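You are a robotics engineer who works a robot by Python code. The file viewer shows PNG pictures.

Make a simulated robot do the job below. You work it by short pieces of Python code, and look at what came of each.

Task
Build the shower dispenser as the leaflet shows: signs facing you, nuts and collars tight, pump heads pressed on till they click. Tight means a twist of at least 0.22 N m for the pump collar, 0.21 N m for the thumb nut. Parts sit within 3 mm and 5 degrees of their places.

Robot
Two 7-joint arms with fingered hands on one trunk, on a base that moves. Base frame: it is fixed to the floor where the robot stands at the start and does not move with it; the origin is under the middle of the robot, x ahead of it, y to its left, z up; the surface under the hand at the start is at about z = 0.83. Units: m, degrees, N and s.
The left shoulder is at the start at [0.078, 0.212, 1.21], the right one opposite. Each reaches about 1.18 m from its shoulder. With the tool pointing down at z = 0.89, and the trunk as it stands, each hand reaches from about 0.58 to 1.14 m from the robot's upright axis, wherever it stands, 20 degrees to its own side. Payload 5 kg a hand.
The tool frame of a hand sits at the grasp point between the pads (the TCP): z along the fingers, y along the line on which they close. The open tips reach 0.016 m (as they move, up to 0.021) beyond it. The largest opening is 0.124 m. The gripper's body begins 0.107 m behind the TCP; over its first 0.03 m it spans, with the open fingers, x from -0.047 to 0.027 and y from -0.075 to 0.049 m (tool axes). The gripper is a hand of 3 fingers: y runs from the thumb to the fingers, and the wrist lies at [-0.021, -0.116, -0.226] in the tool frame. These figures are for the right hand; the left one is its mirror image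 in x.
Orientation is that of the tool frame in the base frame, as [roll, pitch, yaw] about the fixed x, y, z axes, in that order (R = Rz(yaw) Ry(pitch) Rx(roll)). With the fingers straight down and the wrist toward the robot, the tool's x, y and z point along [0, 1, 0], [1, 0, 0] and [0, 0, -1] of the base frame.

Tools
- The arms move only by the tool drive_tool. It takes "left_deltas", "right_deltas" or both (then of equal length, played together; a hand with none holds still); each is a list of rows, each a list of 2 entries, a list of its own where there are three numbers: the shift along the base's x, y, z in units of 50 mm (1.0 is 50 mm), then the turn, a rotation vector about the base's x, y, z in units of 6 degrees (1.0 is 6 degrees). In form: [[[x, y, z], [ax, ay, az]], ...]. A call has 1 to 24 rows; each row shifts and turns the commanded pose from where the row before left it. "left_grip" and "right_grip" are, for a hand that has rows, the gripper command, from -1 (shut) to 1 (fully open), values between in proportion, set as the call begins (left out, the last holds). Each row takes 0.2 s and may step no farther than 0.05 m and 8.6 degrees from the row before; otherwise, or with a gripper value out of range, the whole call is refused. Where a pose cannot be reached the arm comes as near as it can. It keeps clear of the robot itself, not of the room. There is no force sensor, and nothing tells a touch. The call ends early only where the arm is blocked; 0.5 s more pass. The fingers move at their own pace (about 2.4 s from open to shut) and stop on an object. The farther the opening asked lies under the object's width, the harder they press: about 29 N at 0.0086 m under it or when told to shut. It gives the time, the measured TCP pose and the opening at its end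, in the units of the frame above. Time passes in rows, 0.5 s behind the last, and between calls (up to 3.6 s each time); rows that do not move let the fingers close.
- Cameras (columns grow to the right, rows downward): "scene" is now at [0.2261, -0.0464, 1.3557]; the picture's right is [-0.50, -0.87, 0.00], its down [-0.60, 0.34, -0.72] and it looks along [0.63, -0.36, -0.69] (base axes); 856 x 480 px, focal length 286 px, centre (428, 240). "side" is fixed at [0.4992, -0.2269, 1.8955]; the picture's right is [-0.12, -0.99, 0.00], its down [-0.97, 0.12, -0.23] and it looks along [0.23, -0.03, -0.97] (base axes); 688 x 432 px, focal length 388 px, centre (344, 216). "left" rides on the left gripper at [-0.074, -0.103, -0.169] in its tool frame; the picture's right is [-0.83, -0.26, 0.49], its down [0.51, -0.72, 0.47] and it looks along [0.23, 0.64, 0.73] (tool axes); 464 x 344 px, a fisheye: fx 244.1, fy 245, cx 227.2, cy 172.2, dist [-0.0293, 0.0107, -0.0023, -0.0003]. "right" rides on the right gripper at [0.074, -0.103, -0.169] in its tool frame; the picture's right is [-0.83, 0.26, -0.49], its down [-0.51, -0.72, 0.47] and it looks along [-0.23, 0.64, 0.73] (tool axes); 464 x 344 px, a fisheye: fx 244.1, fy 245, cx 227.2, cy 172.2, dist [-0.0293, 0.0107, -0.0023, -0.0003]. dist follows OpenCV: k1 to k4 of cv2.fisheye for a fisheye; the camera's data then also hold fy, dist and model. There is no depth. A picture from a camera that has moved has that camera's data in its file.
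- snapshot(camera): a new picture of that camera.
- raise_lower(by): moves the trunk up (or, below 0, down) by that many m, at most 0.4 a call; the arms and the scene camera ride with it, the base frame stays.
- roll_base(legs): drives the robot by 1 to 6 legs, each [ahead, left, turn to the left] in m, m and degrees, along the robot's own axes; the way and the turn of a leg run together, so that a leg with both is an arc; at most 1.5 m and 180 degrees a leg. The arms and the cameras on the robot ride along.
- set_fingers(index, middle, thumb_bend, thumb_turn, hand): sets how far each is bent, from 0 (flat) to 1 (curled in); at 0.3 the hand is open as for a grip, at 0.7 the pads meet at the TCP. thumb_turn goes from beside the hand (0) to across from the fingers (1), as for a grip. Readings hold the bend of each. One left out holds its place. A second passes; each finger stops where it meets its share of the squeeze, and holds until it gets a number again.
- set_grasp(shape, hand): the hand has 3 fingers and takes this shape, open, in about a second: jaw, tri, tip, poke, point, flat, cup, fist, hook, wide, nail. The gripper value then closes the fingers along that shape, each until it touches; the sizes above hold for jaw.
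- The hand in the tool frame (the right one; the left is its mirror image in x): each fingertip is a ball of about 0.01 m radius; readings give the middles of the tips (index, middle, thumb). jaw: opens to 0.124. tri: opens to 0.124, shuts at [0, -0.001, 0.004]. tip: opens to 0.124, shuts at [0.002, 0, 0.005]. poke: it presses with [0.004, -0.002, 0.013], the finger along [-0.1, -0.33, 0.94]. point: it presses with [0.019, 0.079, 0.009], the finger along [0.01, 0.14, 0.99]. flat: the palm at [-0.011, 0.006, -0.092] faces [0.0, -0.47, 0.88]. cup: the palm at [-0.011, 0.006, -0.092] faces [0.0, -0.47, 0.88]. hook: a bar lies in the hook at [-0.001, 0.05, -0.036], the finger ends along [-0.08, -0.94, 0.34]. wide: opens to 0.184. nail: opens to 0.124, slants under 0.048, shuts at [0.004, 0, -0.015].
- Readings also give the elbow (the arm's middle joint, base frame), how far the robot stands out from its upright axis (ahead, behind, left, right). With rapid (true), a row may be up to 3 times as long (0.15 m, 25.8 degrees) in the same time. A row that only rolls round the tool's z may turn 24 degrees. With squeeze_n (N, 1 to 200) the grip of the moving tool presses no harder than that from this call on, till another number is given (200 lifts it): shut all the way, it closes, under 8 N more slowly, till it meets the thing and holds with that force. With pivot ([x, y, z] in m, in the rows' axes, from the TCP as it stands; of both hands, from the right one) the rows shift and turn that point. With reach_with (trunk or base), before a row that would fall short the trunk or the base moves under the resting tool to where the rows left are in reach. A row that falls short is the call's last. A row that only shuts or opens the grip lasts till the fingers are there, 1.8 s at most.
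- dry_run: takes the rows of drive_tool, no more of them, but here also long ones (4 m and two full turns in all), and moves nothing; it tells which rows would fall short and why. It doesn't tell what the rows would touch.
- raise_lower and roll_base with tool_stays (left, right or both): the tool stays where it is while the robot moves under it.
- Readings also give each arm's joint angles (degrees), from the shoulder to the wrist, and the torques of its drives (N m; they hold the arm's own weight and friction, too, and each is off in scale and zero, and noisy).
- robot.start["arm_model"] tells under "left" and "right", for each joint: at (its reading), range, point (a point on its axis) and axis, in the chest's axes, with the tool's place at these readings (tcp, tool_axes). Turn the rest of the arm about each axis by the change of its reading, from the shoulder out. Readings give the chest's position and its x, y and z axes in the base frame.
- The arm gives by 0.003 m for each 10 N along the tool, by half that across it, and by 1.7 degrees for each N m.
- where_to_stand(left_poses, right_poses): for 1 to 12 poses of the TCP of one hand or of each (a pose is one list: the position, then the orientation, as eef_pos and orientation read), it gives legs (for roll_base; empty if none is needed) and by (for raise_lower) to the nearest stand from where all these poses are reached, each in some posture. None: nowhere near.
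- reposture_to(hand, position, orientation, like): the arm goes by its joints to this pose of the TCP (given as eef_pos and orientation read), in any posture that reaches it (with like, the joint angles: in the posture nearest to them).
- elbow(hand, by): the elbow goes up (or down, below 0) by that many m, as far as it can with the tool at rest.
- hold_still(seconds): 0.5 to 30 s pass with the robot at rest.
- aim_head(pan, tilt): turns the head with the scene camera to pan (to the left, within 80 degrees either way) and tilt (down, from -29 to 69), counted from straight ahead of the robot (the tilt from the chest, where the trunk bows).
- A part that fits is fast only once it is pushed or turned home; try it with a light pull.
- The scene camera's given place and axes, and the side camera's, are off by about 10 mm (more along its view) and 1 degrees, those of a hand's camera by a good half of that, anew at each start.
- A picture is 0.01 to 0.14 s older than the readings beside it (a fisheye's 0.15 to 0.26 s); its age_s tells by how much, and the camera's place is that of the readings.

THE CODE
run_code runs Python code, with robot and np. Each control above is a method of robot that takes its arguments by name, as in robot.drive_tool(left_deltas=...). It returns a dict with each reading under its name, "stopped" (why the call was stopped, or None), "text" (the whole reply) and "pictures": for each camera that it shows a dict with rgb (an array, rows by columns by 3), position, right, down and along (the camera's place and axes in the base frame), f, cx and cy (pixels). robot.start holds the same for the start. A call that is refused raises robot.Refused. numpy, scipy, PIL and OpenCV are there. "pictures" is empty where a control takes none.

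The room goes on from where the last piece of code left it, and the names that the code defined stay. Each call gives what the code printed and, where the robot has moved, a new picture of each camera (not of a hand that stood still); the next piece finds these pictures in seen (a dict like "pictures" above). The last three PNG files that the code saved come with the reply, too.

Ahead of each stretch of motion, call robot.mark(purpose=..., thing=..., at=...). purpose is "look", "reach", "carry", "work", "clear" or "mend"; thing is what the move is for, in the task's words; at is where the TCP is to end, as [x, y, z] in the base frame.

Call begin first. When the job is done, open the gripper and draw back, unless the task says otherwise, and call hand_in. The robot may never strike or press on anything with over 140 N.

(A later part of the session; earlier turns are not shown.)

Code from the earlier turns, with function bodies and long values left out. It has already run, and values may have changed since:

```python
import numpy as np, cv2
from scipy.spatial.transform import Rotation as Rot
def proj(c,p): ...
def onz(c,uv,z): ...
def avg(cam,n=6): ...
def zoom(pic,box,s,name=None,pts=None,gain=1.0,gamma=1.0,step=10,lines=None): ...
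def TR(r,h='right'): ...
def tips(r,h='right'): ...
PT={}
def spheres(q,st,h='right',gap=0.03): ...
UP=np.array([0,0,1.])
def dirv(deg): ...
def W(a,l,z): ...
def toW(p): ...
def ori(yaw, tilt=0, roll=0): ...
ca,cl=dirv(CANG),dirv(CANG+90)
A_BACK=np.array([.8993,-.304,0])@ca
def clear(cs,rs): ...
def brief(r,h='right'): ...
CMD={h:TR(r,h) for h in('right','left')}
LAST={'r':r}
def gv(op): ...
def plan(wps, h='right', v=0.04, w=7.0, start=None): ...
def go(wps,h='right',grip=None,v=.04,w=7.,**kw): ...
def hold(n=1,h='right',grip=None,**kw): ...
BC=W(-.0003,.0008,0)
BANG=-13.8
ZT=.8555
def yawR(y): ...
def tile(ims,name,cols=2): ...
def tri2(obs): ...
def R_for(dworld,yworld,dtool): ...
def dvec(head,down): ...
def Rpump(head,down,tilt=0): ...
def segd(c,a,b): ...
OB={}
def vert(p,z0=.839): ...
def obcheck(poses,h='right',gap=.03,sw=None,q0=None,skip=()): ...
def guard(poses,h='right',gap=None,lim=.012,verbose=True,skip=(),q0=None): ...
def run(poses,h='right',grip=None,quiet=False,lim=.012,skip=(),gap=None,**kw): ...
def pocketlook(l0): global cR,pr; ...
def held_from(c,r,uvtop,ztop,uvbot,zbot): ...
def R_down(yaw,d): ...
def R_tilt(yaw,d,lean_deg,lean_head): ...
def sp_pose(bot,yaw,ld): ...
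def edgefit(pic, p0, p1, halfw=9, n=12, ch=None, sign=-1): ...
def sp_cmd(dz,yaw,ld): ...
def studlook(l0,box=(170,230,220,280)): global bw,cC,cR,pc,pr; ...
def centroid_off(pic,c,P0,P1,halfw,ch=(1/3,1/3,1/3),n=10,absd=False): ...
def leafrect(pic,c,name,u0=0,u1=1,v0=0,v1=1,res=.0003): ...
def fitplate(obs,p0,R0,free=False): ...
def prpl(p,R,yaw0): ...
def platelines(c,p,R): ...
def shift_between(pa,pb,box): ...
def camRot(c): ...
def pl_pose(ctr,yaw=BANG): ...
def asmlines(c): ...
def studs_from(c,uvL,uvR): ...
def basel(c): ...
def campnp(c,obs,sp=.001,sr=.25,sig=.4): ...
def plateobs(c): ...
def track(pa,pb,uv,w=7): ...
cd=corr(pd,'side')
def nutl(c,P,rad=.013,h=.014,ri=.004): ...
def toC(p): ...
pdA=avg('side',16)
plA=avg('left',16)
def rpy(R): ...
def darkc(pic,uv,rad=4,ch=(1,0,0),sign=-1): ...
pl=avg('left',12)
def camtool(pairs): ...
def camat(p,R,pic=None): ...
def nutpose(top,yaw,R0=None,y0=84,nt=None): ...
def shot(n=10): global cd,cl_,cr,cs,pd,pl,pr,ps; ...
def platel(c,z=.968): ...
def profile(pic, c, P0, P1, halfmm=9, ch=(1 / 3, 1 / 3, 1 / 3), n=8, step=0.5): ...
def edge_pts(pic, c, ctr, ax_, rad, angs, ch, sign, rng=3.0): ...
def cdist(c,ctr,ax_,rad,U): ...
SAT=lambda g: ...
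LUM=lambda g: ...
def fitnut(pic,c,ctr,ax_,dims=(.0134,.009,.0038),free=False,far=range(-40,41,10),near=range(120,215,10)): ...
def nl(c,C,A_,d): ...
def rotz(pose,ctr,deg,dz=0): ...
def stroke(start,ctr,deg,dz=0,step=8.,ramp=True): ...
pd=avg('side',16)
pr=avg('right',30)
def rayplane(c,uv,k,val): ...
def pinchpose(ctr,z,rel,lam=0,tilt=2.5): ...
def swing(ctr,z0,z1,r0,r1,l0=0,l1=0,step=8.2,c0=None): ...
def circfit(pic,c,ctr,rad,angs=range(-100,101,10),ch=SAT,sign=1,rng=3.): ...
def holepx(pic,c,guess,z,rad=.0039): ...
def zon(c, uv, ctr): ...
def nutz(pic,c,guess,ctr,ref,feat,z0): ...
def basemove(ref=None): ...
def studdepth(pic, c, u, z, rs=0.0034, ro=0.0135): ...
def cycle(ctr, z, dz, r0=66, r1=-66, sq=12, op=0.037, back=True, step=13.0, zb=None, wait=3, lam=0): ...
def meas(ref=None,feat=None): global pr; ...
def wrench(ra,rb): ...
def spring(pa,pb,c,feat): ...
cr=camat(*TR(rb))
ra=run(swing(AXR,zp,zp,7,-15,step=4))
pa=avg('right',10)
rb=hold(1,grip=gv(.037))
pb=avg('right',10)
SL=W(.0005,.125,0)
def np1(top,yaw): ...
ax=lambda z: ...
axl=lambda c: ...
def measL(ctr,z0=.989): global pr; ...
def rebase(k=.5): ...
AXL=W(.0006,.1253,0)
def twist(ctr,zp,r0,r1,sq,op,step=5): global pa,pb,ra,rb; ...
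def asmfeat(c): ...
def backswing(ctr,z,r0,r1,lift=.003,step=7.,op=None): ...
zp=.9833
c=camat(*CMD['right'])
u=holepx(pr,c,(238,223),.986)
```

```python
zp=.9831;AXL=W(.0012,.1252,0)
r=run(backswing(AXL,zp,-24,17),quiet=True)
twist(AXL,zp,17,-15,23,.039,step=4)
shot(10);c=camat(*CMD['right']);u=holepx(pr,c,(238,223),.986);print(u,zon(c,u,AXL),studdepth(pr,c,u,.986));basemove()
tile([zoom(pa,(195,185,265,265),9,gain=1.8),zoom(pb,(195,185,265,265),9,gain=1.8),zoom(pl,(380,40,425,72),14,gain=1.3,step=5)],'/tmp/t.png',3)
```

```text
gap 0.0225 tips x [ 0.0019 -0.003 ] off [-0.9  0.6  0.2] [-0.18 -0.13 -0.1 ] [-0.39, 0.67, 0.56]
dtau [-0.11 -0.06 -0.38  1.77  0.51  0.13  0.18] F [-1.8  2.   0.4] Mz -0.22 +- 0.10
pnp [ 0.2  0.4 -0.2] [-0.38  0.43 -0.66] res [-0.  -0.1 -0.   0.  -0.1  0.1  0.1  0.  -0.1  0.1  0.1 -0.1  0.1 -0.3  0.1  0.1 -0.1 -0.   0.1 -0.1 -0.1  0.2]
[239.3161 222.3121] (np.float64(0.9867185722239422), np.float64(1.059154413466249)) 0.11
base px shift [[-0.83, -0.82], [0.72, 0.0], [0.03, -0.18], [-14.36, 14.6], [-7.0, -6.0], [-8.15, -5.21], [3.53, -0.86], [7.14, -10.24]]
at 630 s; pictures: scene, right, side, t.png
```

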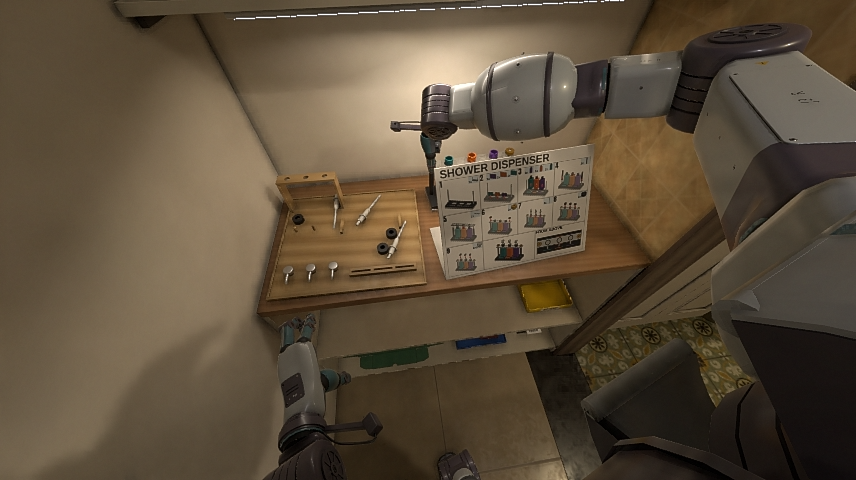

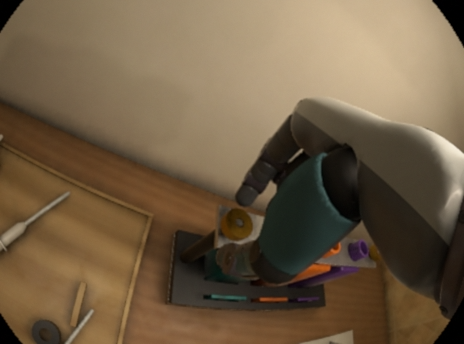

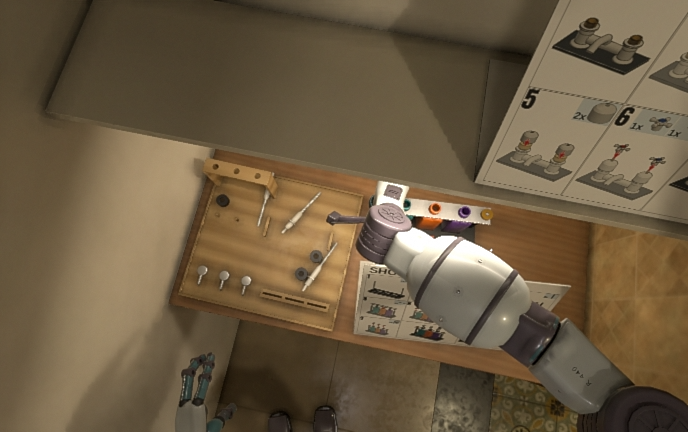

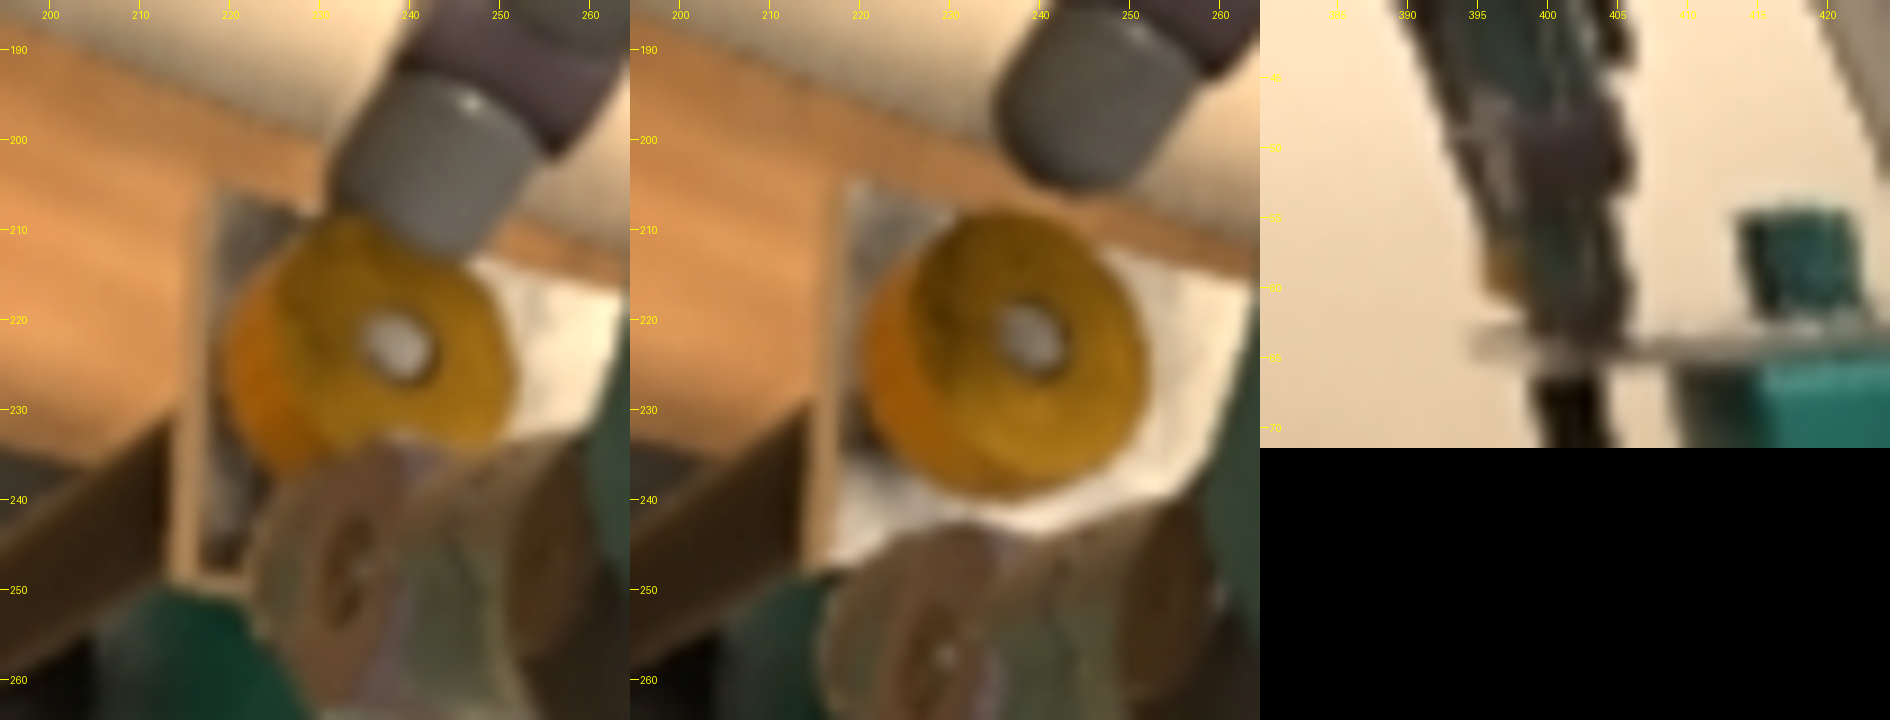

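```python
for r_ in (ra,rb): print(r_['right_eef_pos'],r_['right_orientation'],r_['right_joint angles'],r_['right_joint torques'],r_['right_bend'])
c=camat(*CMD['right'])
for uv,z in asmfeat(c)+[((30,150),0),((120,185),0),((400,290),0),((345,335),0)]:
    u2,sc=track(pa,pb,uv,8); print(np.round(uv),np.round(u2-uv,2),round(sc,3))
```

```text
[0.751, -0.3606, 0.9878] [177.3, 0.1, 61.1] [93.8, 56.1, -103.4, 99.3, 42.6, -66.6, 88.1] [36.83, 2.08, 12.69, 0.92, -0.39, 0.67, 0.56] [0.64, 1.0, 0.62, 1.0]
[0.7505, -0.3621, 0.9878] [177.3, 0.2, 61.0] [93.8, 56.0, -103.4, 99.4, 42.6, -66.9, 88.2] [36.94, 2.14, 13.07, -0.85, -0.9, 0.54, 0.38] [0.57, 0.93, 0.58, 1.0]
[313. 301.] [-1.02 -1.73] 0.96
[292. 302.] [-0.83 -1.7 ] 0.985
[254. 302.] [-0.3  -1.46] 0.961
[241. 301.] [-0.45 -1.31] 0.929
[207. 299.] [ 0.09 -1.06] 0.993
[325. 307.] [-1.31 -1.85] 0.996
[171. 304.] [ 0.01 -0.37] 0.993
[178. 231.] [-0.58 -0.93] 0.993
[153. 215.] [-0.54 -0.73] 0.972
[ 70. 194.] [-1.09 -0.15] 0.989
[ 94. 313.] [ 0.46 -0.02] 0.989
[ 30 150] [-0.83 -0.11] 0.976
[120 185] [0.77 0.17] 0.985
[400 290] [-2.04 -1.79] 0.994
[345 335] [-1.75 -2.07] 0.998
at 630 s; pictures: none, as the robot has not moved
```

```python
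def fdef(p0,p1):
    t,s1=track(p0,p1,(238,253),9); i,s2=track(p0,p1,(246,196),6)
    return (t-(238,253)).round(2),(i-(246,196)).round(2)
def tighten(ctr,zp,r0,rs,sq,goal=6.,lam=0):
    global pa,ra,pc0,rc0
    rc0=hold(1,grip=-1,squeeze_n=sq,quiet=True); pc0=avg('right',10); cur=r0
    print('closed',rc0['right_finger_gap'],rc0['right_joint torques'][4:],np.array(rc0['right_fingertips'])[[0,2],0])
    for r1 in rs:
        ra=run(swing(ctr,zp,zp,cur,r1,lam,lam,step=5),quiet=True); cur=r1; pa=avg('right',10); t,i=fdef(pc0,pa)
        print(r1,'thumb',t,'index',i,'gap',ra['right_finger_gap'],'tips x',np.array(ra['right_fingertips'])[[0,2],0],'off',((TR(ra)[0]-CMD['right'][0])*1000).round(1),np.degrees(Rot.from_matrix(TR(ra)[1]@CMD['right'][1].T).as_rotvec()).round(2),ra['right_joint torques'][4:])
        if t[0]-i[0]>=goal or ra['stopped']: break
    return cur
zp=.9831;AXL=W(.0008,.1253,0)
r=run(backswing(AXL,zp,-15,26),quiet=True)
cur=tighten(AXL,zp,26,(8,-10,-28),24)
tile([zoom(pc0,(195,185,265,265),9,gain=1.8),zoom(pa,(195,185,265,265),9,gain=1.8)],'/tmp/t.png',3)
```

```text
closed 0.0217 [-0.43, 1.23, 0.22] [0.0057 0.0003]
8 thumb [4.05 1.16] index [1.42 1.06] gap 0.0202 tips x [ 0.004  -0.0046] off [ 1.8  4.1 -0. ] [0.12 0.19 0.7 ] [-0.76, 0.3, 0.31]
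-10 thumb [-12.   2.] index [2.42 5.  ] gap 0.0166 tips x [0.0048 0.0111] off [ 1.8  7.9 -0. ] [ 0.09 -0.04  0.2 ] [-1.09, -2.34, -0.4]
-28 thumb [-11.6   -9.03] index [-11.41   6.84] gap 0.0007 tips x [0.0041 0.0112] off [1.  5.5 1.2] [ 0.02 -0.42  0.1 ] [-0.69, -1.44, -0.31]
at 639 s; pictures: scene, right, side, t.png
```

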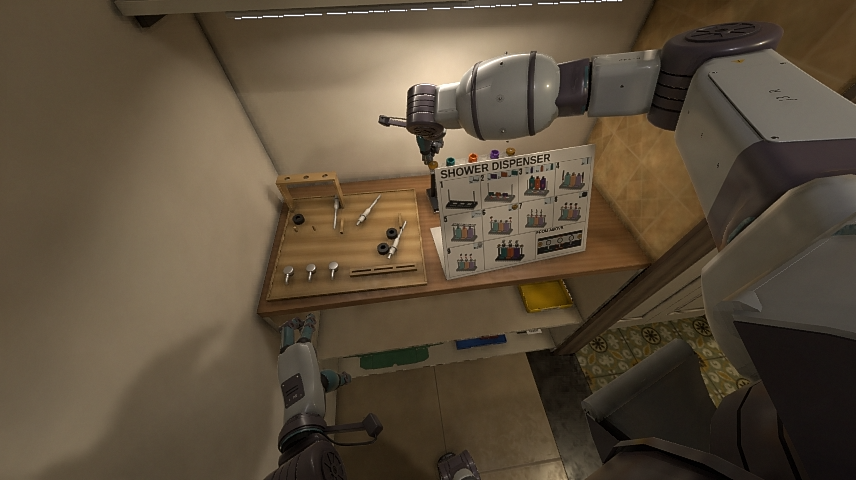

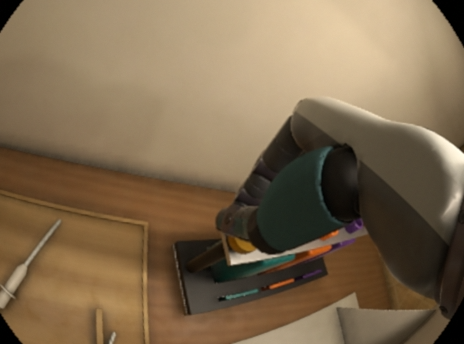

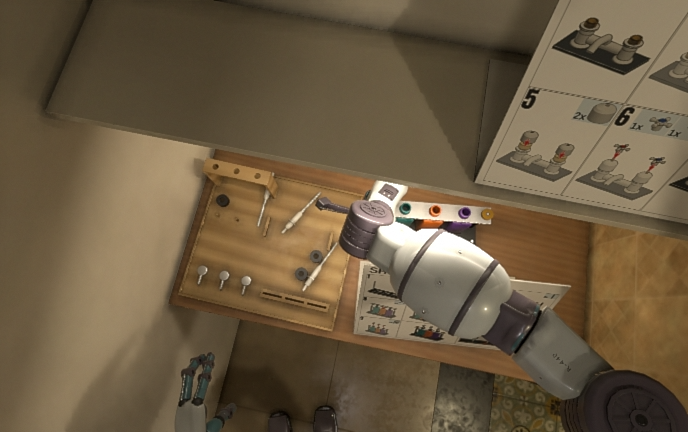

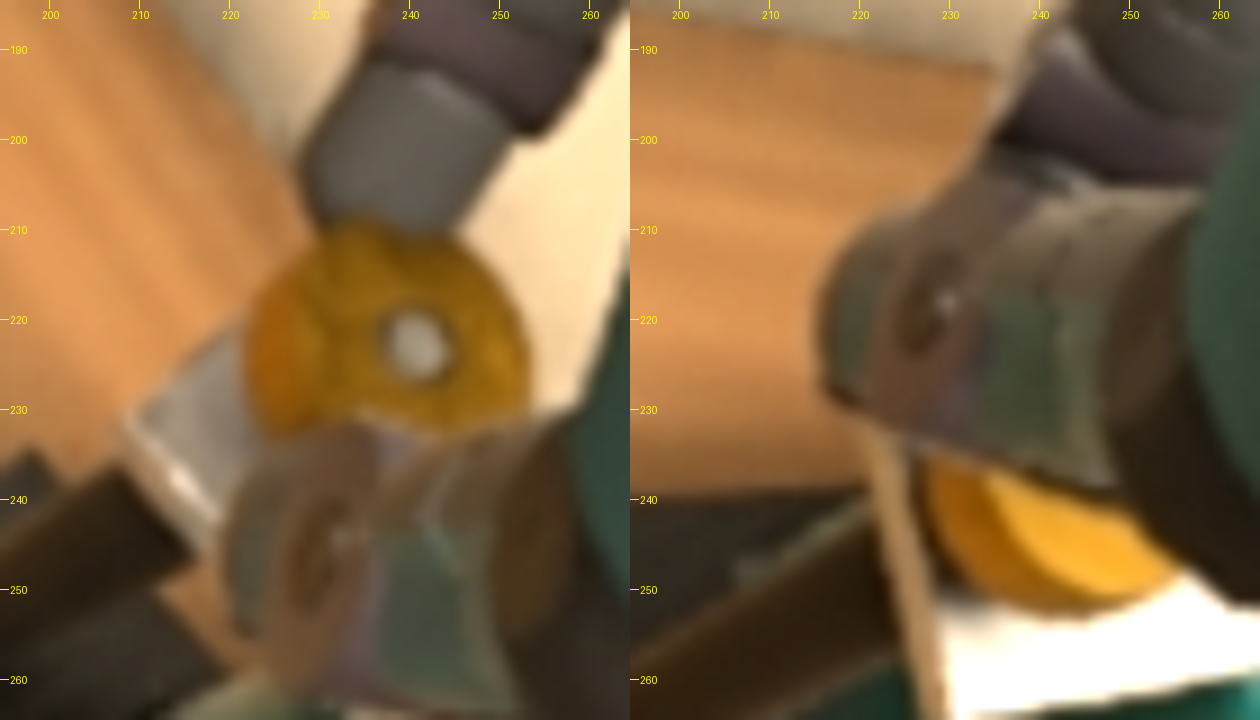

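```python
r=LAST['r'];brief(r);print(toW(tips(r)).round(4),r['right_joint torques'],r['right_fingertips'])
shot(12)
zoom(pr,(130,160,380,344),6,'/tmp/v.png',gain=1.7,lines=asmlines(cr)+platel(cr,.971)+basel(cr),step=20)
a=zoom(pl,(375,35,450,135),10,gain=1.4);b=zoom(plA,(375,35,450,135),10,gain=1.4);tile([a,b],'/tmp/w.png')
a=zoom(pd,(360,170,500,255),9,gain=1.4);b=zoom(pdA,(360,170,500,255),9,gain=1.4);tile([a,b],'/tmp/x.png',1)
```

```text
stopped: None | t 639.3 | pos [0.7523, -0.3556, 0.9888] [177.2, -0.3, 48.3] gap 0.0007 bend [0.7, 0.95, 0.71, 0.99]
  q [94.0, 52.8, -103.2, 98.2, 43.3, -76.2, 99.7] elbow [0.326, -0.5699, 1.337] chest [-0.008, 0.0015, 1.3754] pitch 8.9
  clear {'leaf': 0.065, 'shelf': 0.087, 'back': 0.083} sw 100
[[ 0.01    0.1296  0.9854]
 [-0.0124  0.1224  1.0493]
 [ 0.0048  0.1403  0.9866]] [34.8, 10.19, 10.06, -2.91, -0.69, -1.44, -0.31] [[0.0041, 0.0082, 0.0038], [-0.0124, -0.0051, -0.0609], [0.0112, -0.0013, 0.0022]]
at 639 s; pictures: v.png, w.png, x.png
```

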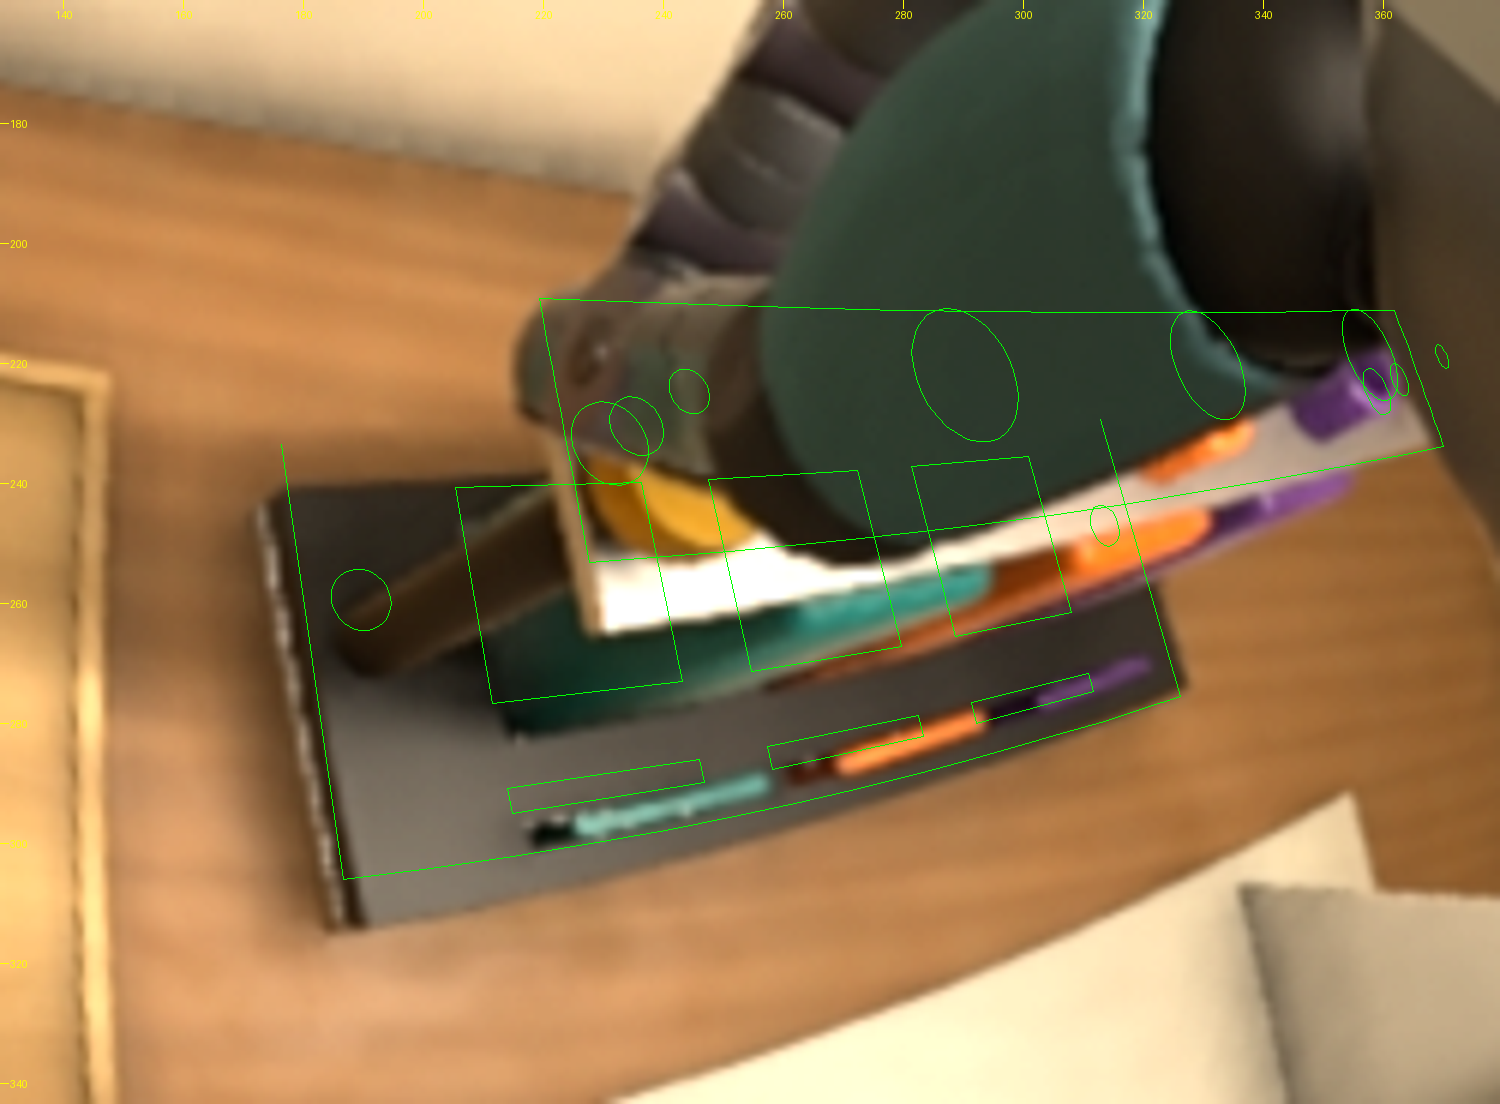

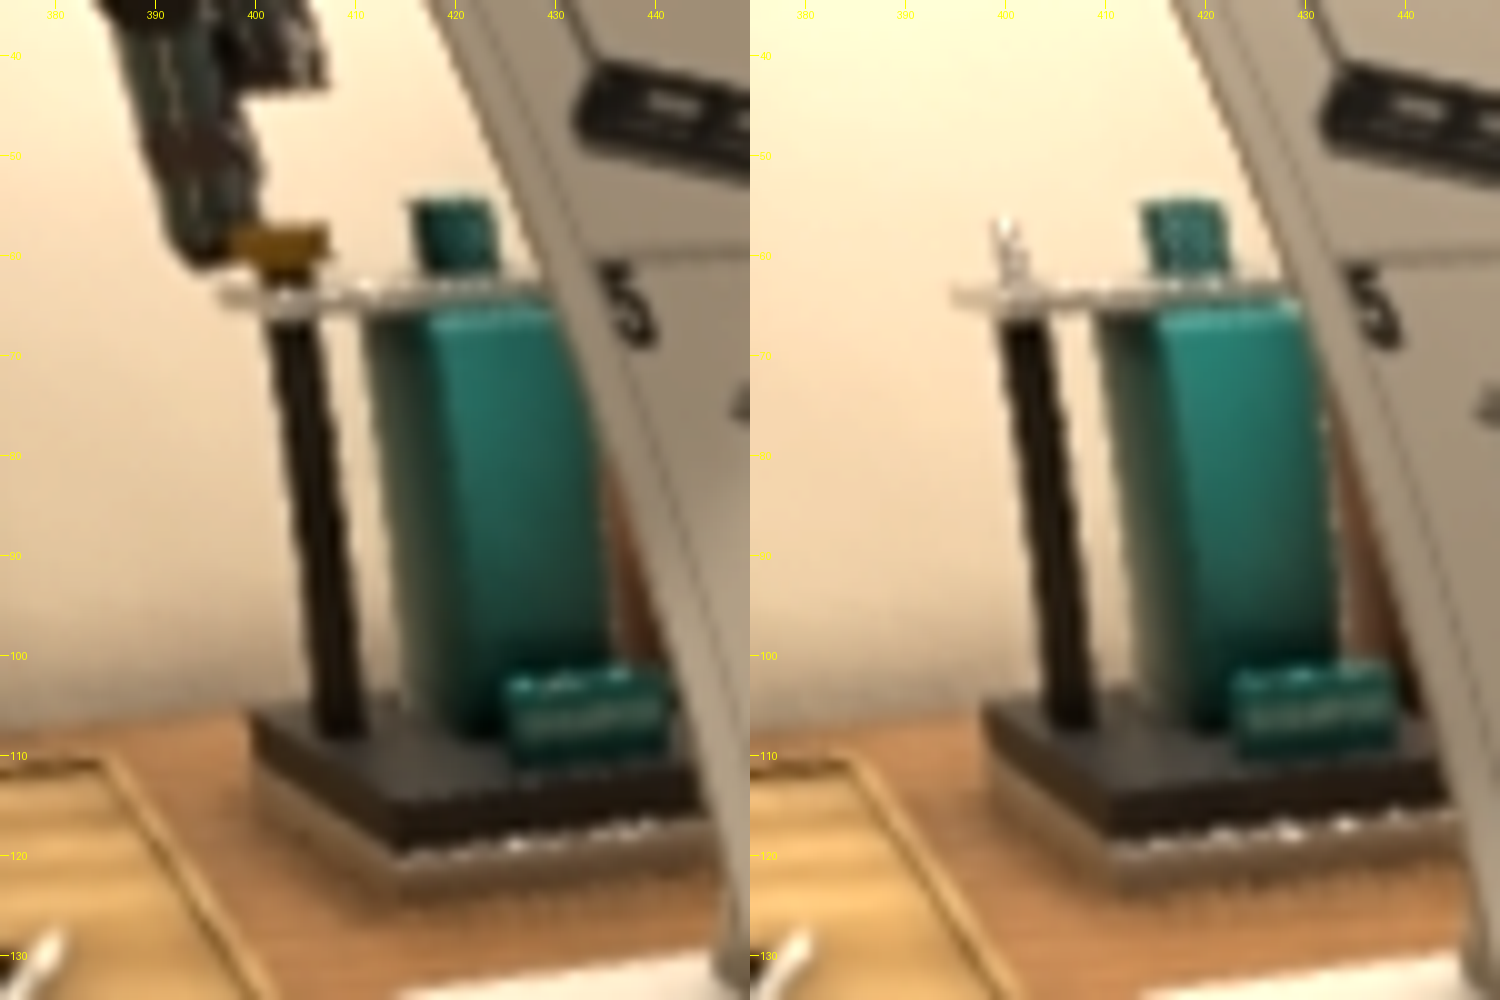

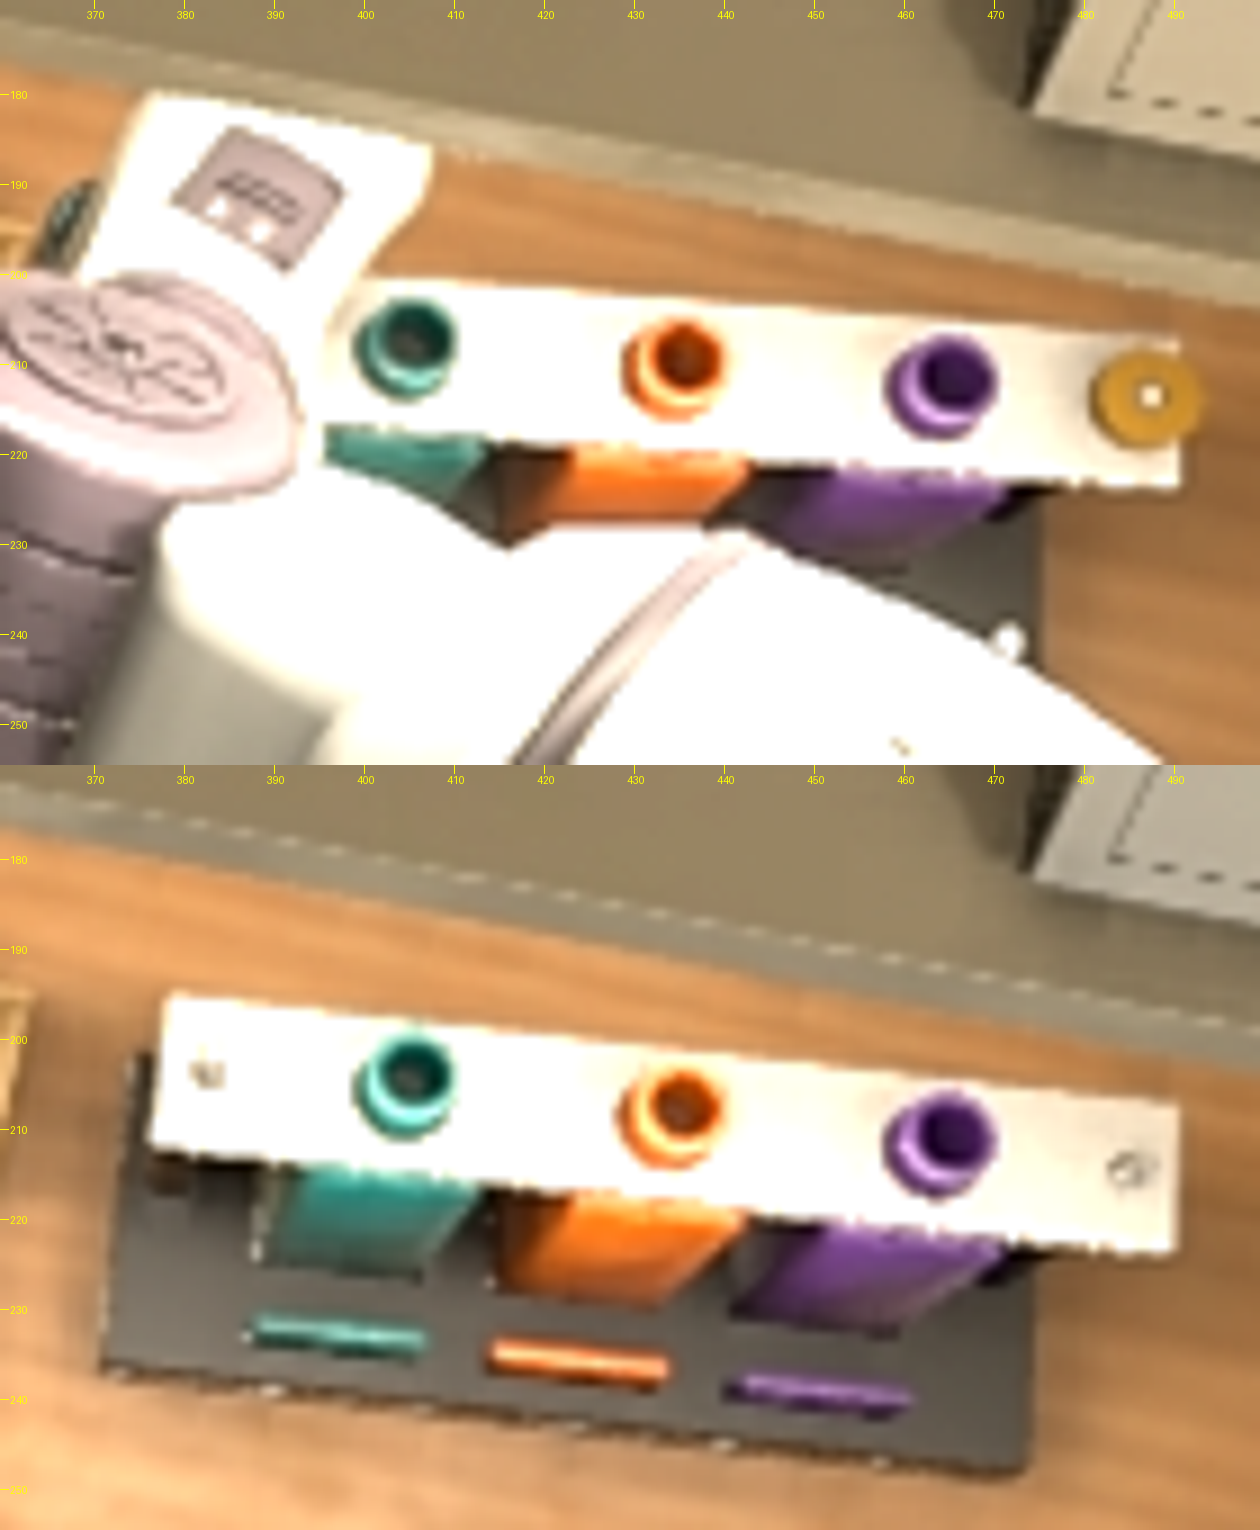

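```python
shot(8)
zoom(pr,(0,0,464,344),2,'a.png',step=40); zoom(pd,(340,160,520,280),5,'b.png'); zoom(pl,(0,0,464,344),2,'c.png',step=40)
```

```text
at 639 s; pictures: a.png, b.png, c.png
```

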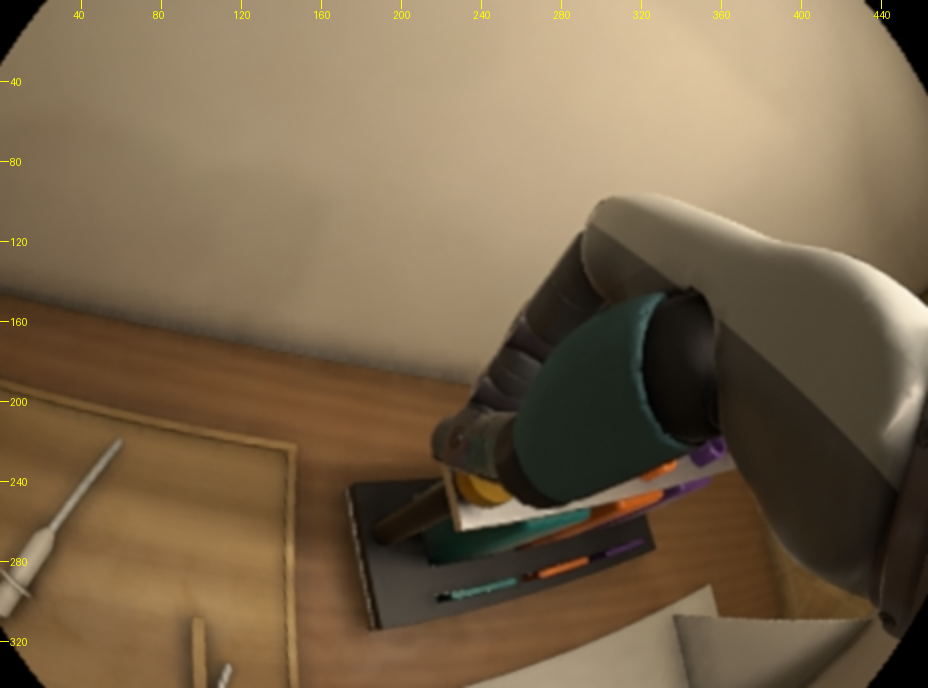

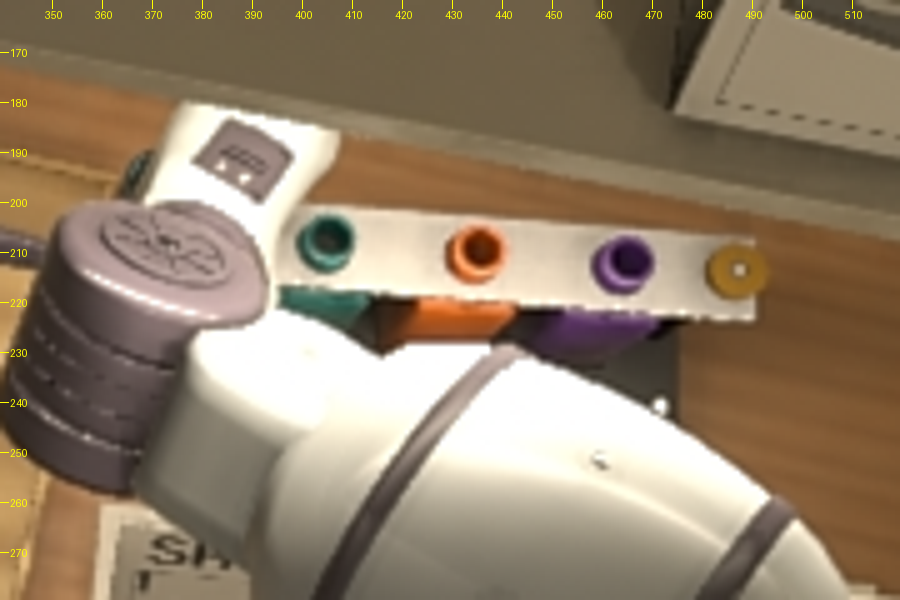

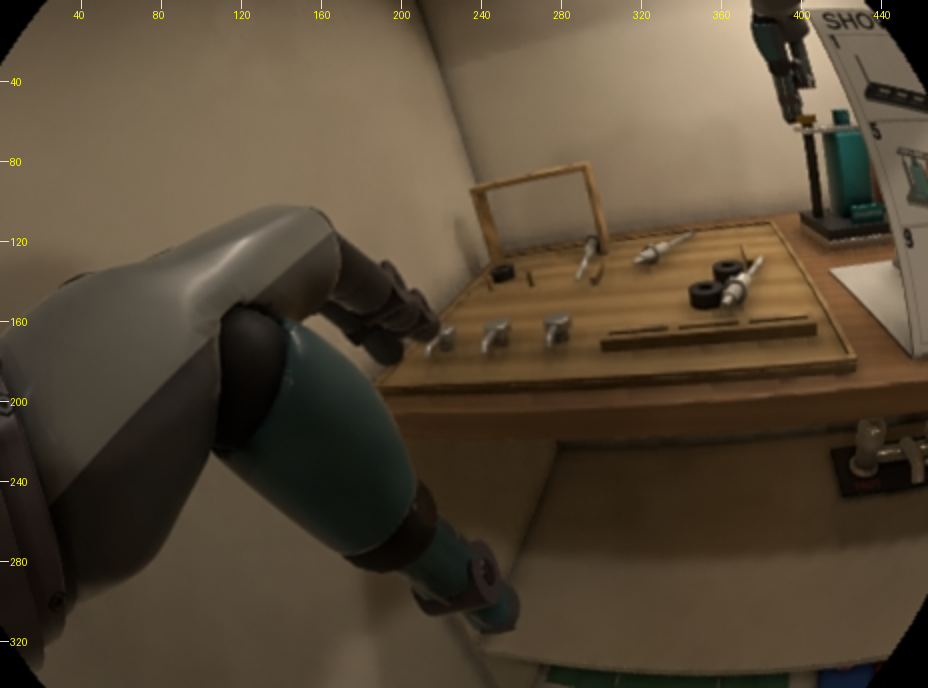

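```python
r=LAST['r']; print(toW(CMD['right'][0]),toW(TR(r)[0]),toW(tips(r)))
pc_,Rc_=CMD['right']; pa_=TR(r)[0]
d=yawR(BANG)@np.array([.87,.49,0])
p1=pa_+d*.004+UP*.001; p2=p1+UP*.03+d*.002
robot.mark(purpose='mend',thing='left thumb nut',at=p2.tolist())
r=go([(p1,Rc_,.003),(p2,Rc_,.010)],skip=('studL',) )
brief(r); print(toW(tips(r)), (TR(r)[0]-CMD['right'][0])*1000)
shot(10)
zoom(pd,(340,160,520,280),5,'b.png'); zoom(pl,(370,20,464,140),7,'c.png'); zoom(pr,(140,170,400,330),3.5,'a.png',step=20)
```

```text
[0.001  0.1243 0.9876] [0.0006 0.1299 0.9888] [[ 0.01    0.1296  0.9854]
 [-0.0124  0.1224  1.0493]
 [ 0.0048  0.1403  0.9866]]
guard n 8 q [96, 53, -102, 98, 46, -78, 98] err 0.0 {}
stopped: None | t 641.3 | pos [0.7564, -0.3528, 1.0193] [177.7, 0.0, 48.2] gap 0.0001 bend [0.7, 1.0, 0.71, 0.99]
  q [96.1, 52.6, -102.5, 98.4, 45.8, -77.9, 97.7] elbow [0.3288, -0.5724, 1.351] chest [-0.0098, -0.0001, 1.3764] pitch 8.7
  clear {'leaf': 0.096, 'shelf': 0.068, 'back': 0.08} sw 99
  off cmd mm [-1.7  1.2 -0.5] deg [ 0.13  0.15 -0.  ]
stopped: None | t 641.3 | pos [0.7564, -0.3528, 1.0193] [177.7, 0.0, 48.2] gap 0.0001 bend [0.7, 1.0, 0.71, 0.99]
  q [96.1, 52.6, -102.5, 98.4, 45.8, -77.9, 97.7] elbow [0.3288, -0.5724, 1.351] chest [-0.0098, -0.0001, 1.3764] pitch 8.7
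  clear {'leaf': 0.096, 'shelf': 0.068, 'back': 0.08} sw 99
[[ 0.0139  0.1338  1.015 ]
 [-0.0069  0.1255  1.0905]
 [ 0.0076  0.1426  1.0165]] [-1.6706  1.19   -0.5   ]
at 641 s; pictures: scene, right, side, b.png, c.png, a.png
```

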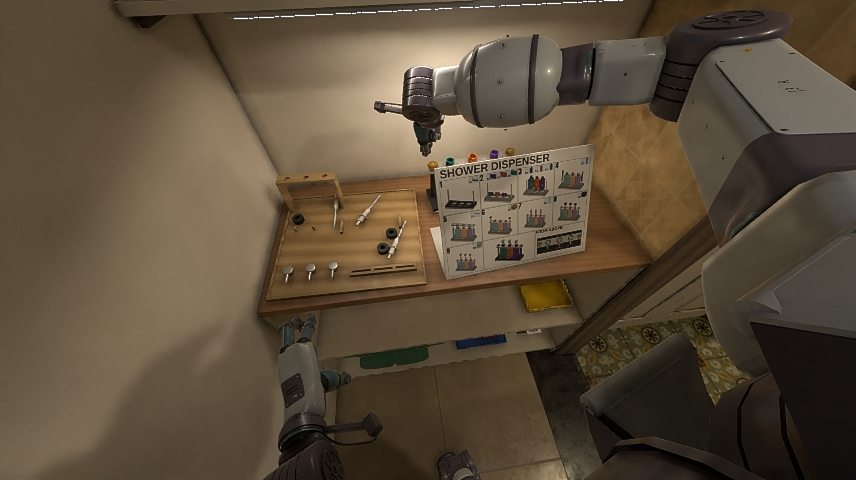

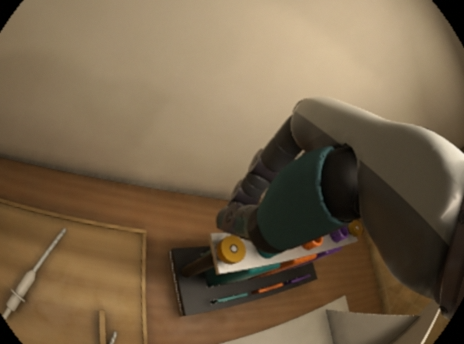

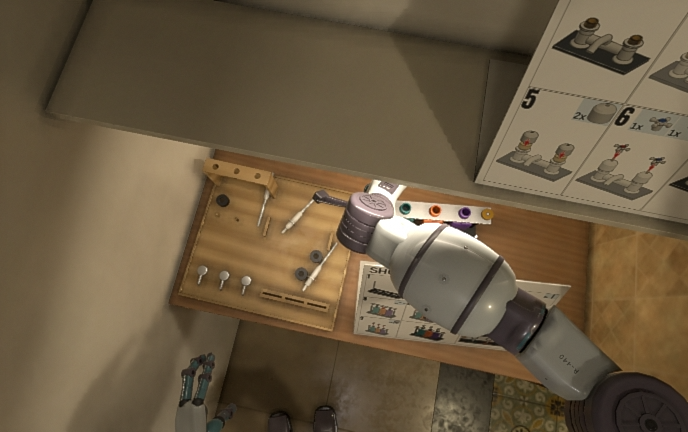

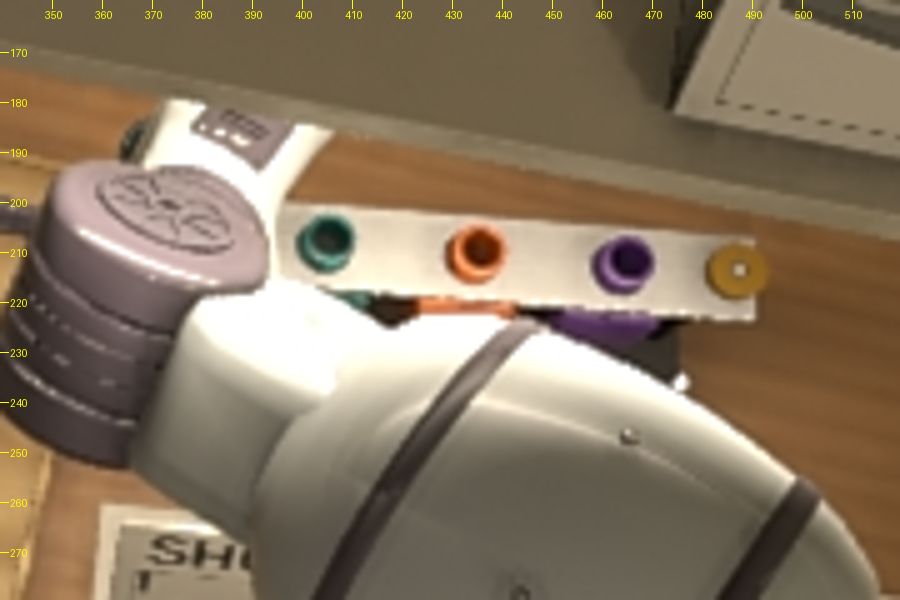

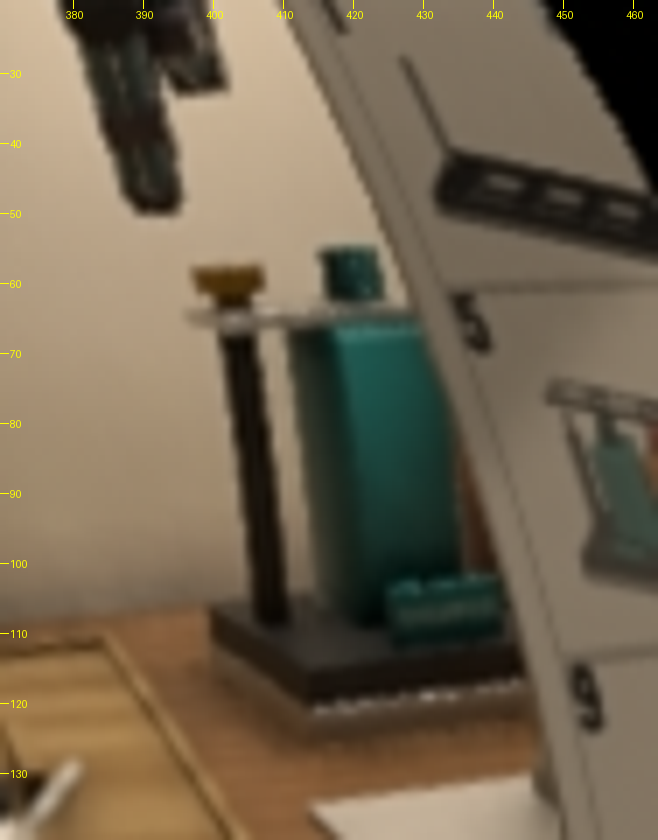

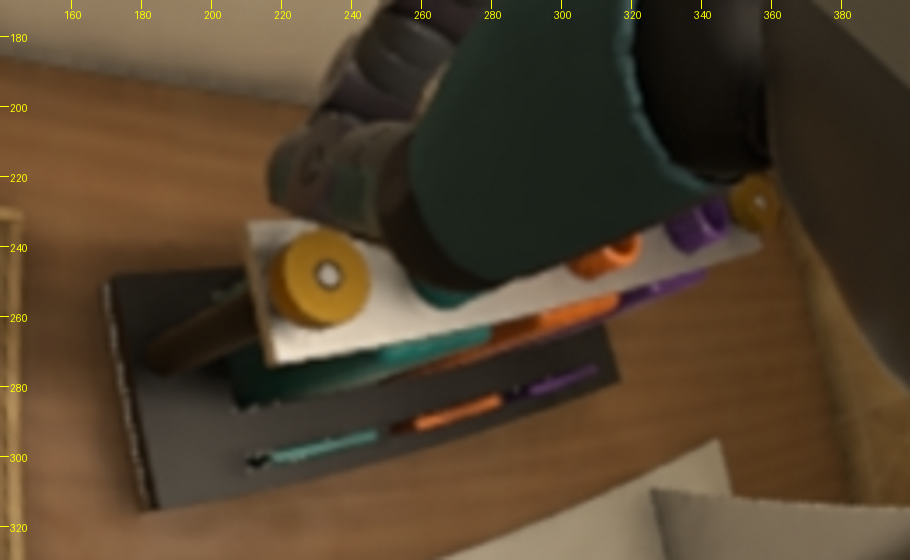

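```python
print(SL,AXL,OB, BC,BANG)
pd=avg('side',20)
for nm,uv,z in (('teal',(405,204.5),.99),('orange',(435.3,207.4),.99),('purple',(465.4,210.8),.99),('nutR',(487,213),.986)):
    q,sc=track(pdA,pd,uv,6); print(nm,uv,q.round(2),round(sc,3),(toW(onz(cd,q,z))-toW(onz(cd,uv,z))).round(4), toW(onz(cd,uv,z)).round(4))
print(toW(onz(cr,(233,247.7),.986)),toW(onz(cr,(356,227.5),.986)))
```

```text
[ 0.751  -0.3603  0.    ] [ 0.7514 -0.3601  0.    ] {'rackF': (array([ 0.8376, -0.0808,  0.9634]), array([0.8947, 0.0787, 0.9634]), 0.004), 'rackB': (array([ 0.8658, -0.091 ,  0.9634]), array([0.9229, 0.0685, 0.9634]), 0.004), 'rackR': (array([ 0.8386, -0.078 ,  0.839 ]), array([ 0.8386, -0.078 ,  0.9634]), 0.005), 'rackL': (array([0.8937, 0.0759, 0.839 ]), array([0.8937, 0.0759, 0.9634]), 0.005), 'studL': (array([ 0.7505, -0.3602,  0.839 ]), array([ 0.7505, -0.3602,  0.986 ]), 0.004), 'studR': (array([ 0.6909, -0.6029,  0.839 ]), array([ 0.6909, -0.6029,  0.986 ]), 0.004), 'purple': (array([ 0.7035, -0.5515,  0.839 ]), array([ 0.7035, -0.5515,  0.94  ]), 0.024), 'purpleN': (array([ 0.7035, -0.5515,  0.839 ]), array([ 0.7035, -0.5515,  0.98  ]), 0.013), 'orange': (array([ 0.7207, -0.4816,  0.839 ]), array([ 0.7207, -0.4816,  0.94  ]), 0.024), 'orangeN': (array([ 0.7207, -0.4816,  0.839 ]), array([ 0.7207, -0.4816,  0.98  ]), 0.013), 'teal': (array([ 0.7379, -0.4116,  0.839 ]), array([ 0.7379, -0.4116,  0.94  ]), 0.024), 'tealN': (array([ 0.7379, -0.4116,  0.839 ]), array([ 0.7379, -0.4116,  0.98  ]), 0.013)} [ 0.7207 -0.4816  0.    ] -13.8
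teal (405, 204.5) [405.04 207.49] 0.953 [-0.0074 -0.0007  0.    ] [-0.0026  0.0727  0.99  ]
orange (435.3, 207.4) [435.54 209.29] 0.982 [-0.0046 -0.0009  0.    ] [-0.0009 -0.0001  0.99  ]
purple (465.4, 210.8) [465.65 211.55] 0.99 [-0.0018 -0.0007  0.    ] [-0.0006 -0.0723  0.99  ]
nutR (487, 213) [477.15 212.24] 0.834 [-0.001   0.0236  0.    ] [ 0.0015 -0.1253  0.986 ]
[-0.0092  0.1249  0.986 ] [ 0.001  -0.1222  0.986 ]
at 641 s; pictures: none, as the robot has not moved
```

```python
BC0,BANG0=BC.copy(),BANG
BC=W(-.0046,-.0007,0); BANG=BANG0+2.23
wa,wl=dirv(BANG),dirv(BANG+90)
def setOB():
    for k,l in (('studL',.125),('studR',-.125)): OB[k]=(W(0,l,.839),W(0,l,.986),.004)
    for k,l in (('teal',.072),('orange',0),('purple',-.072)):
        OB[k]=(W(0,l,.839),W(0,l,.94),.024); OB[k+'N']=(W(0,l,.839),W(0,l,.98),.013)
setOB(); pdA=pd
NL=W(.0003,.1253,0); print(NL,toW(onz(cr,(233,247.7),.986)))
PJ=np.array([-.002,.001,.005])
def jawpose(ctr,z,rel,tilt=1.5,pj=None):
    R=ori(BANG+rel,tilt); return np.array([ctr[0],ctr[1],z])-R@(PJ if pj is None else pj),R
print(clear(*spheres(LAST['r']['right_joint angles'],LAST['r'],'right',.124)))
guard(plan([jawpose(NL,1.005,15),jawpose(NL,.983,20)]),gap=.06,skip=('studL','tealN'))
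```

```text
[ 0.7415 -0.3584  0.    ] [0.0003 0.1257 0.986 ]
{'leaf': np.float64(0.0962691085910777), 'shelf': np.float64(0.06775293793013716), 'left': np.float64(0.3565343974021043), 'back': np.float64(0.07996065623456663), 'right': np.float64(0.18314949656563612), 'top': np.float64(0.2268335852823589)}
guard n 9 q [97, 62, -107, 98, 59, -40, 45] err 0.0 {}
at 641 s; pictures: none, as the robot has not moved
```

```python
p,R=jawpose(NL,1.010,12)
for q in ([.01,.091,0],[-.02,.091,0],[.01,.091,-.05]): print('wall room',A_BACK-(p+R@q)@ca)
robot.mark(purpose='reach',thing='left thumb nut',at=jawpose(NL,.983,12)[0].tolist())
rebase(.5)
r=go([(p,R)],quiet=True,skip=('studL',))
r=robot.set_grasp(shape='jaw',hand='right'); LAST['r']=r; brief(r); print(r['right_fingertips'])
r=hold(1,grip=gv(.046),quiet=True); print(r['right_finger_gap'],r['right_fingertips'],toW(tips(r)))
shot(8); print(toW(TR(r)[0]),toW(CMD['right'][0]))
zoom(pr,(140,140,400,330),3.5,'a.png',step=20,lines=nutl(cr,NL+UP*.9858,.0135,.01))
```

```text
wall room 0.05151171246899677
wall room 0.041878445326324454
wall room 0.05275124630334771
stopped: None | t 644.3 | pos [0.7406, -0.3559, 1.0169] [178.6, 0.0, 90.5] gap 0.1123 bend [0.33, 0.38, 0.33, 0.98]
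  q [97.1, 62.1, -104.1, 100.4, 54.7, -47.5, 54.4] elbow [0.2654, -0.6191, 1.355] chest [-0.0097, -0.0002, 1.3763] pitch 8.8
  clear {'leaf': 0.083, 'shelf': 0.077, 'back': 0.089} sw 100
[[0.0082, 0.0654, 0.0058], [-0.0156, 0.0601, 0.0045], [0.0007, -0.0643, 0.0052]]
0.0458 [[0.008, 0.0313, 0.005], [-0.0159, 0.0315, 0.005], [0.0002, -0.0332, 0.0028]] [[ 0.028   0.142   1.0127]
 [ 0.0332  0.1187  1.0127]
 [-0.0335  0.1209  1.0133]]
[-0.0011  0.1276  1.0169] [-0.0012  0.127   1.015 ]
at 647 s; pictures: scene, right, side, a.png
```

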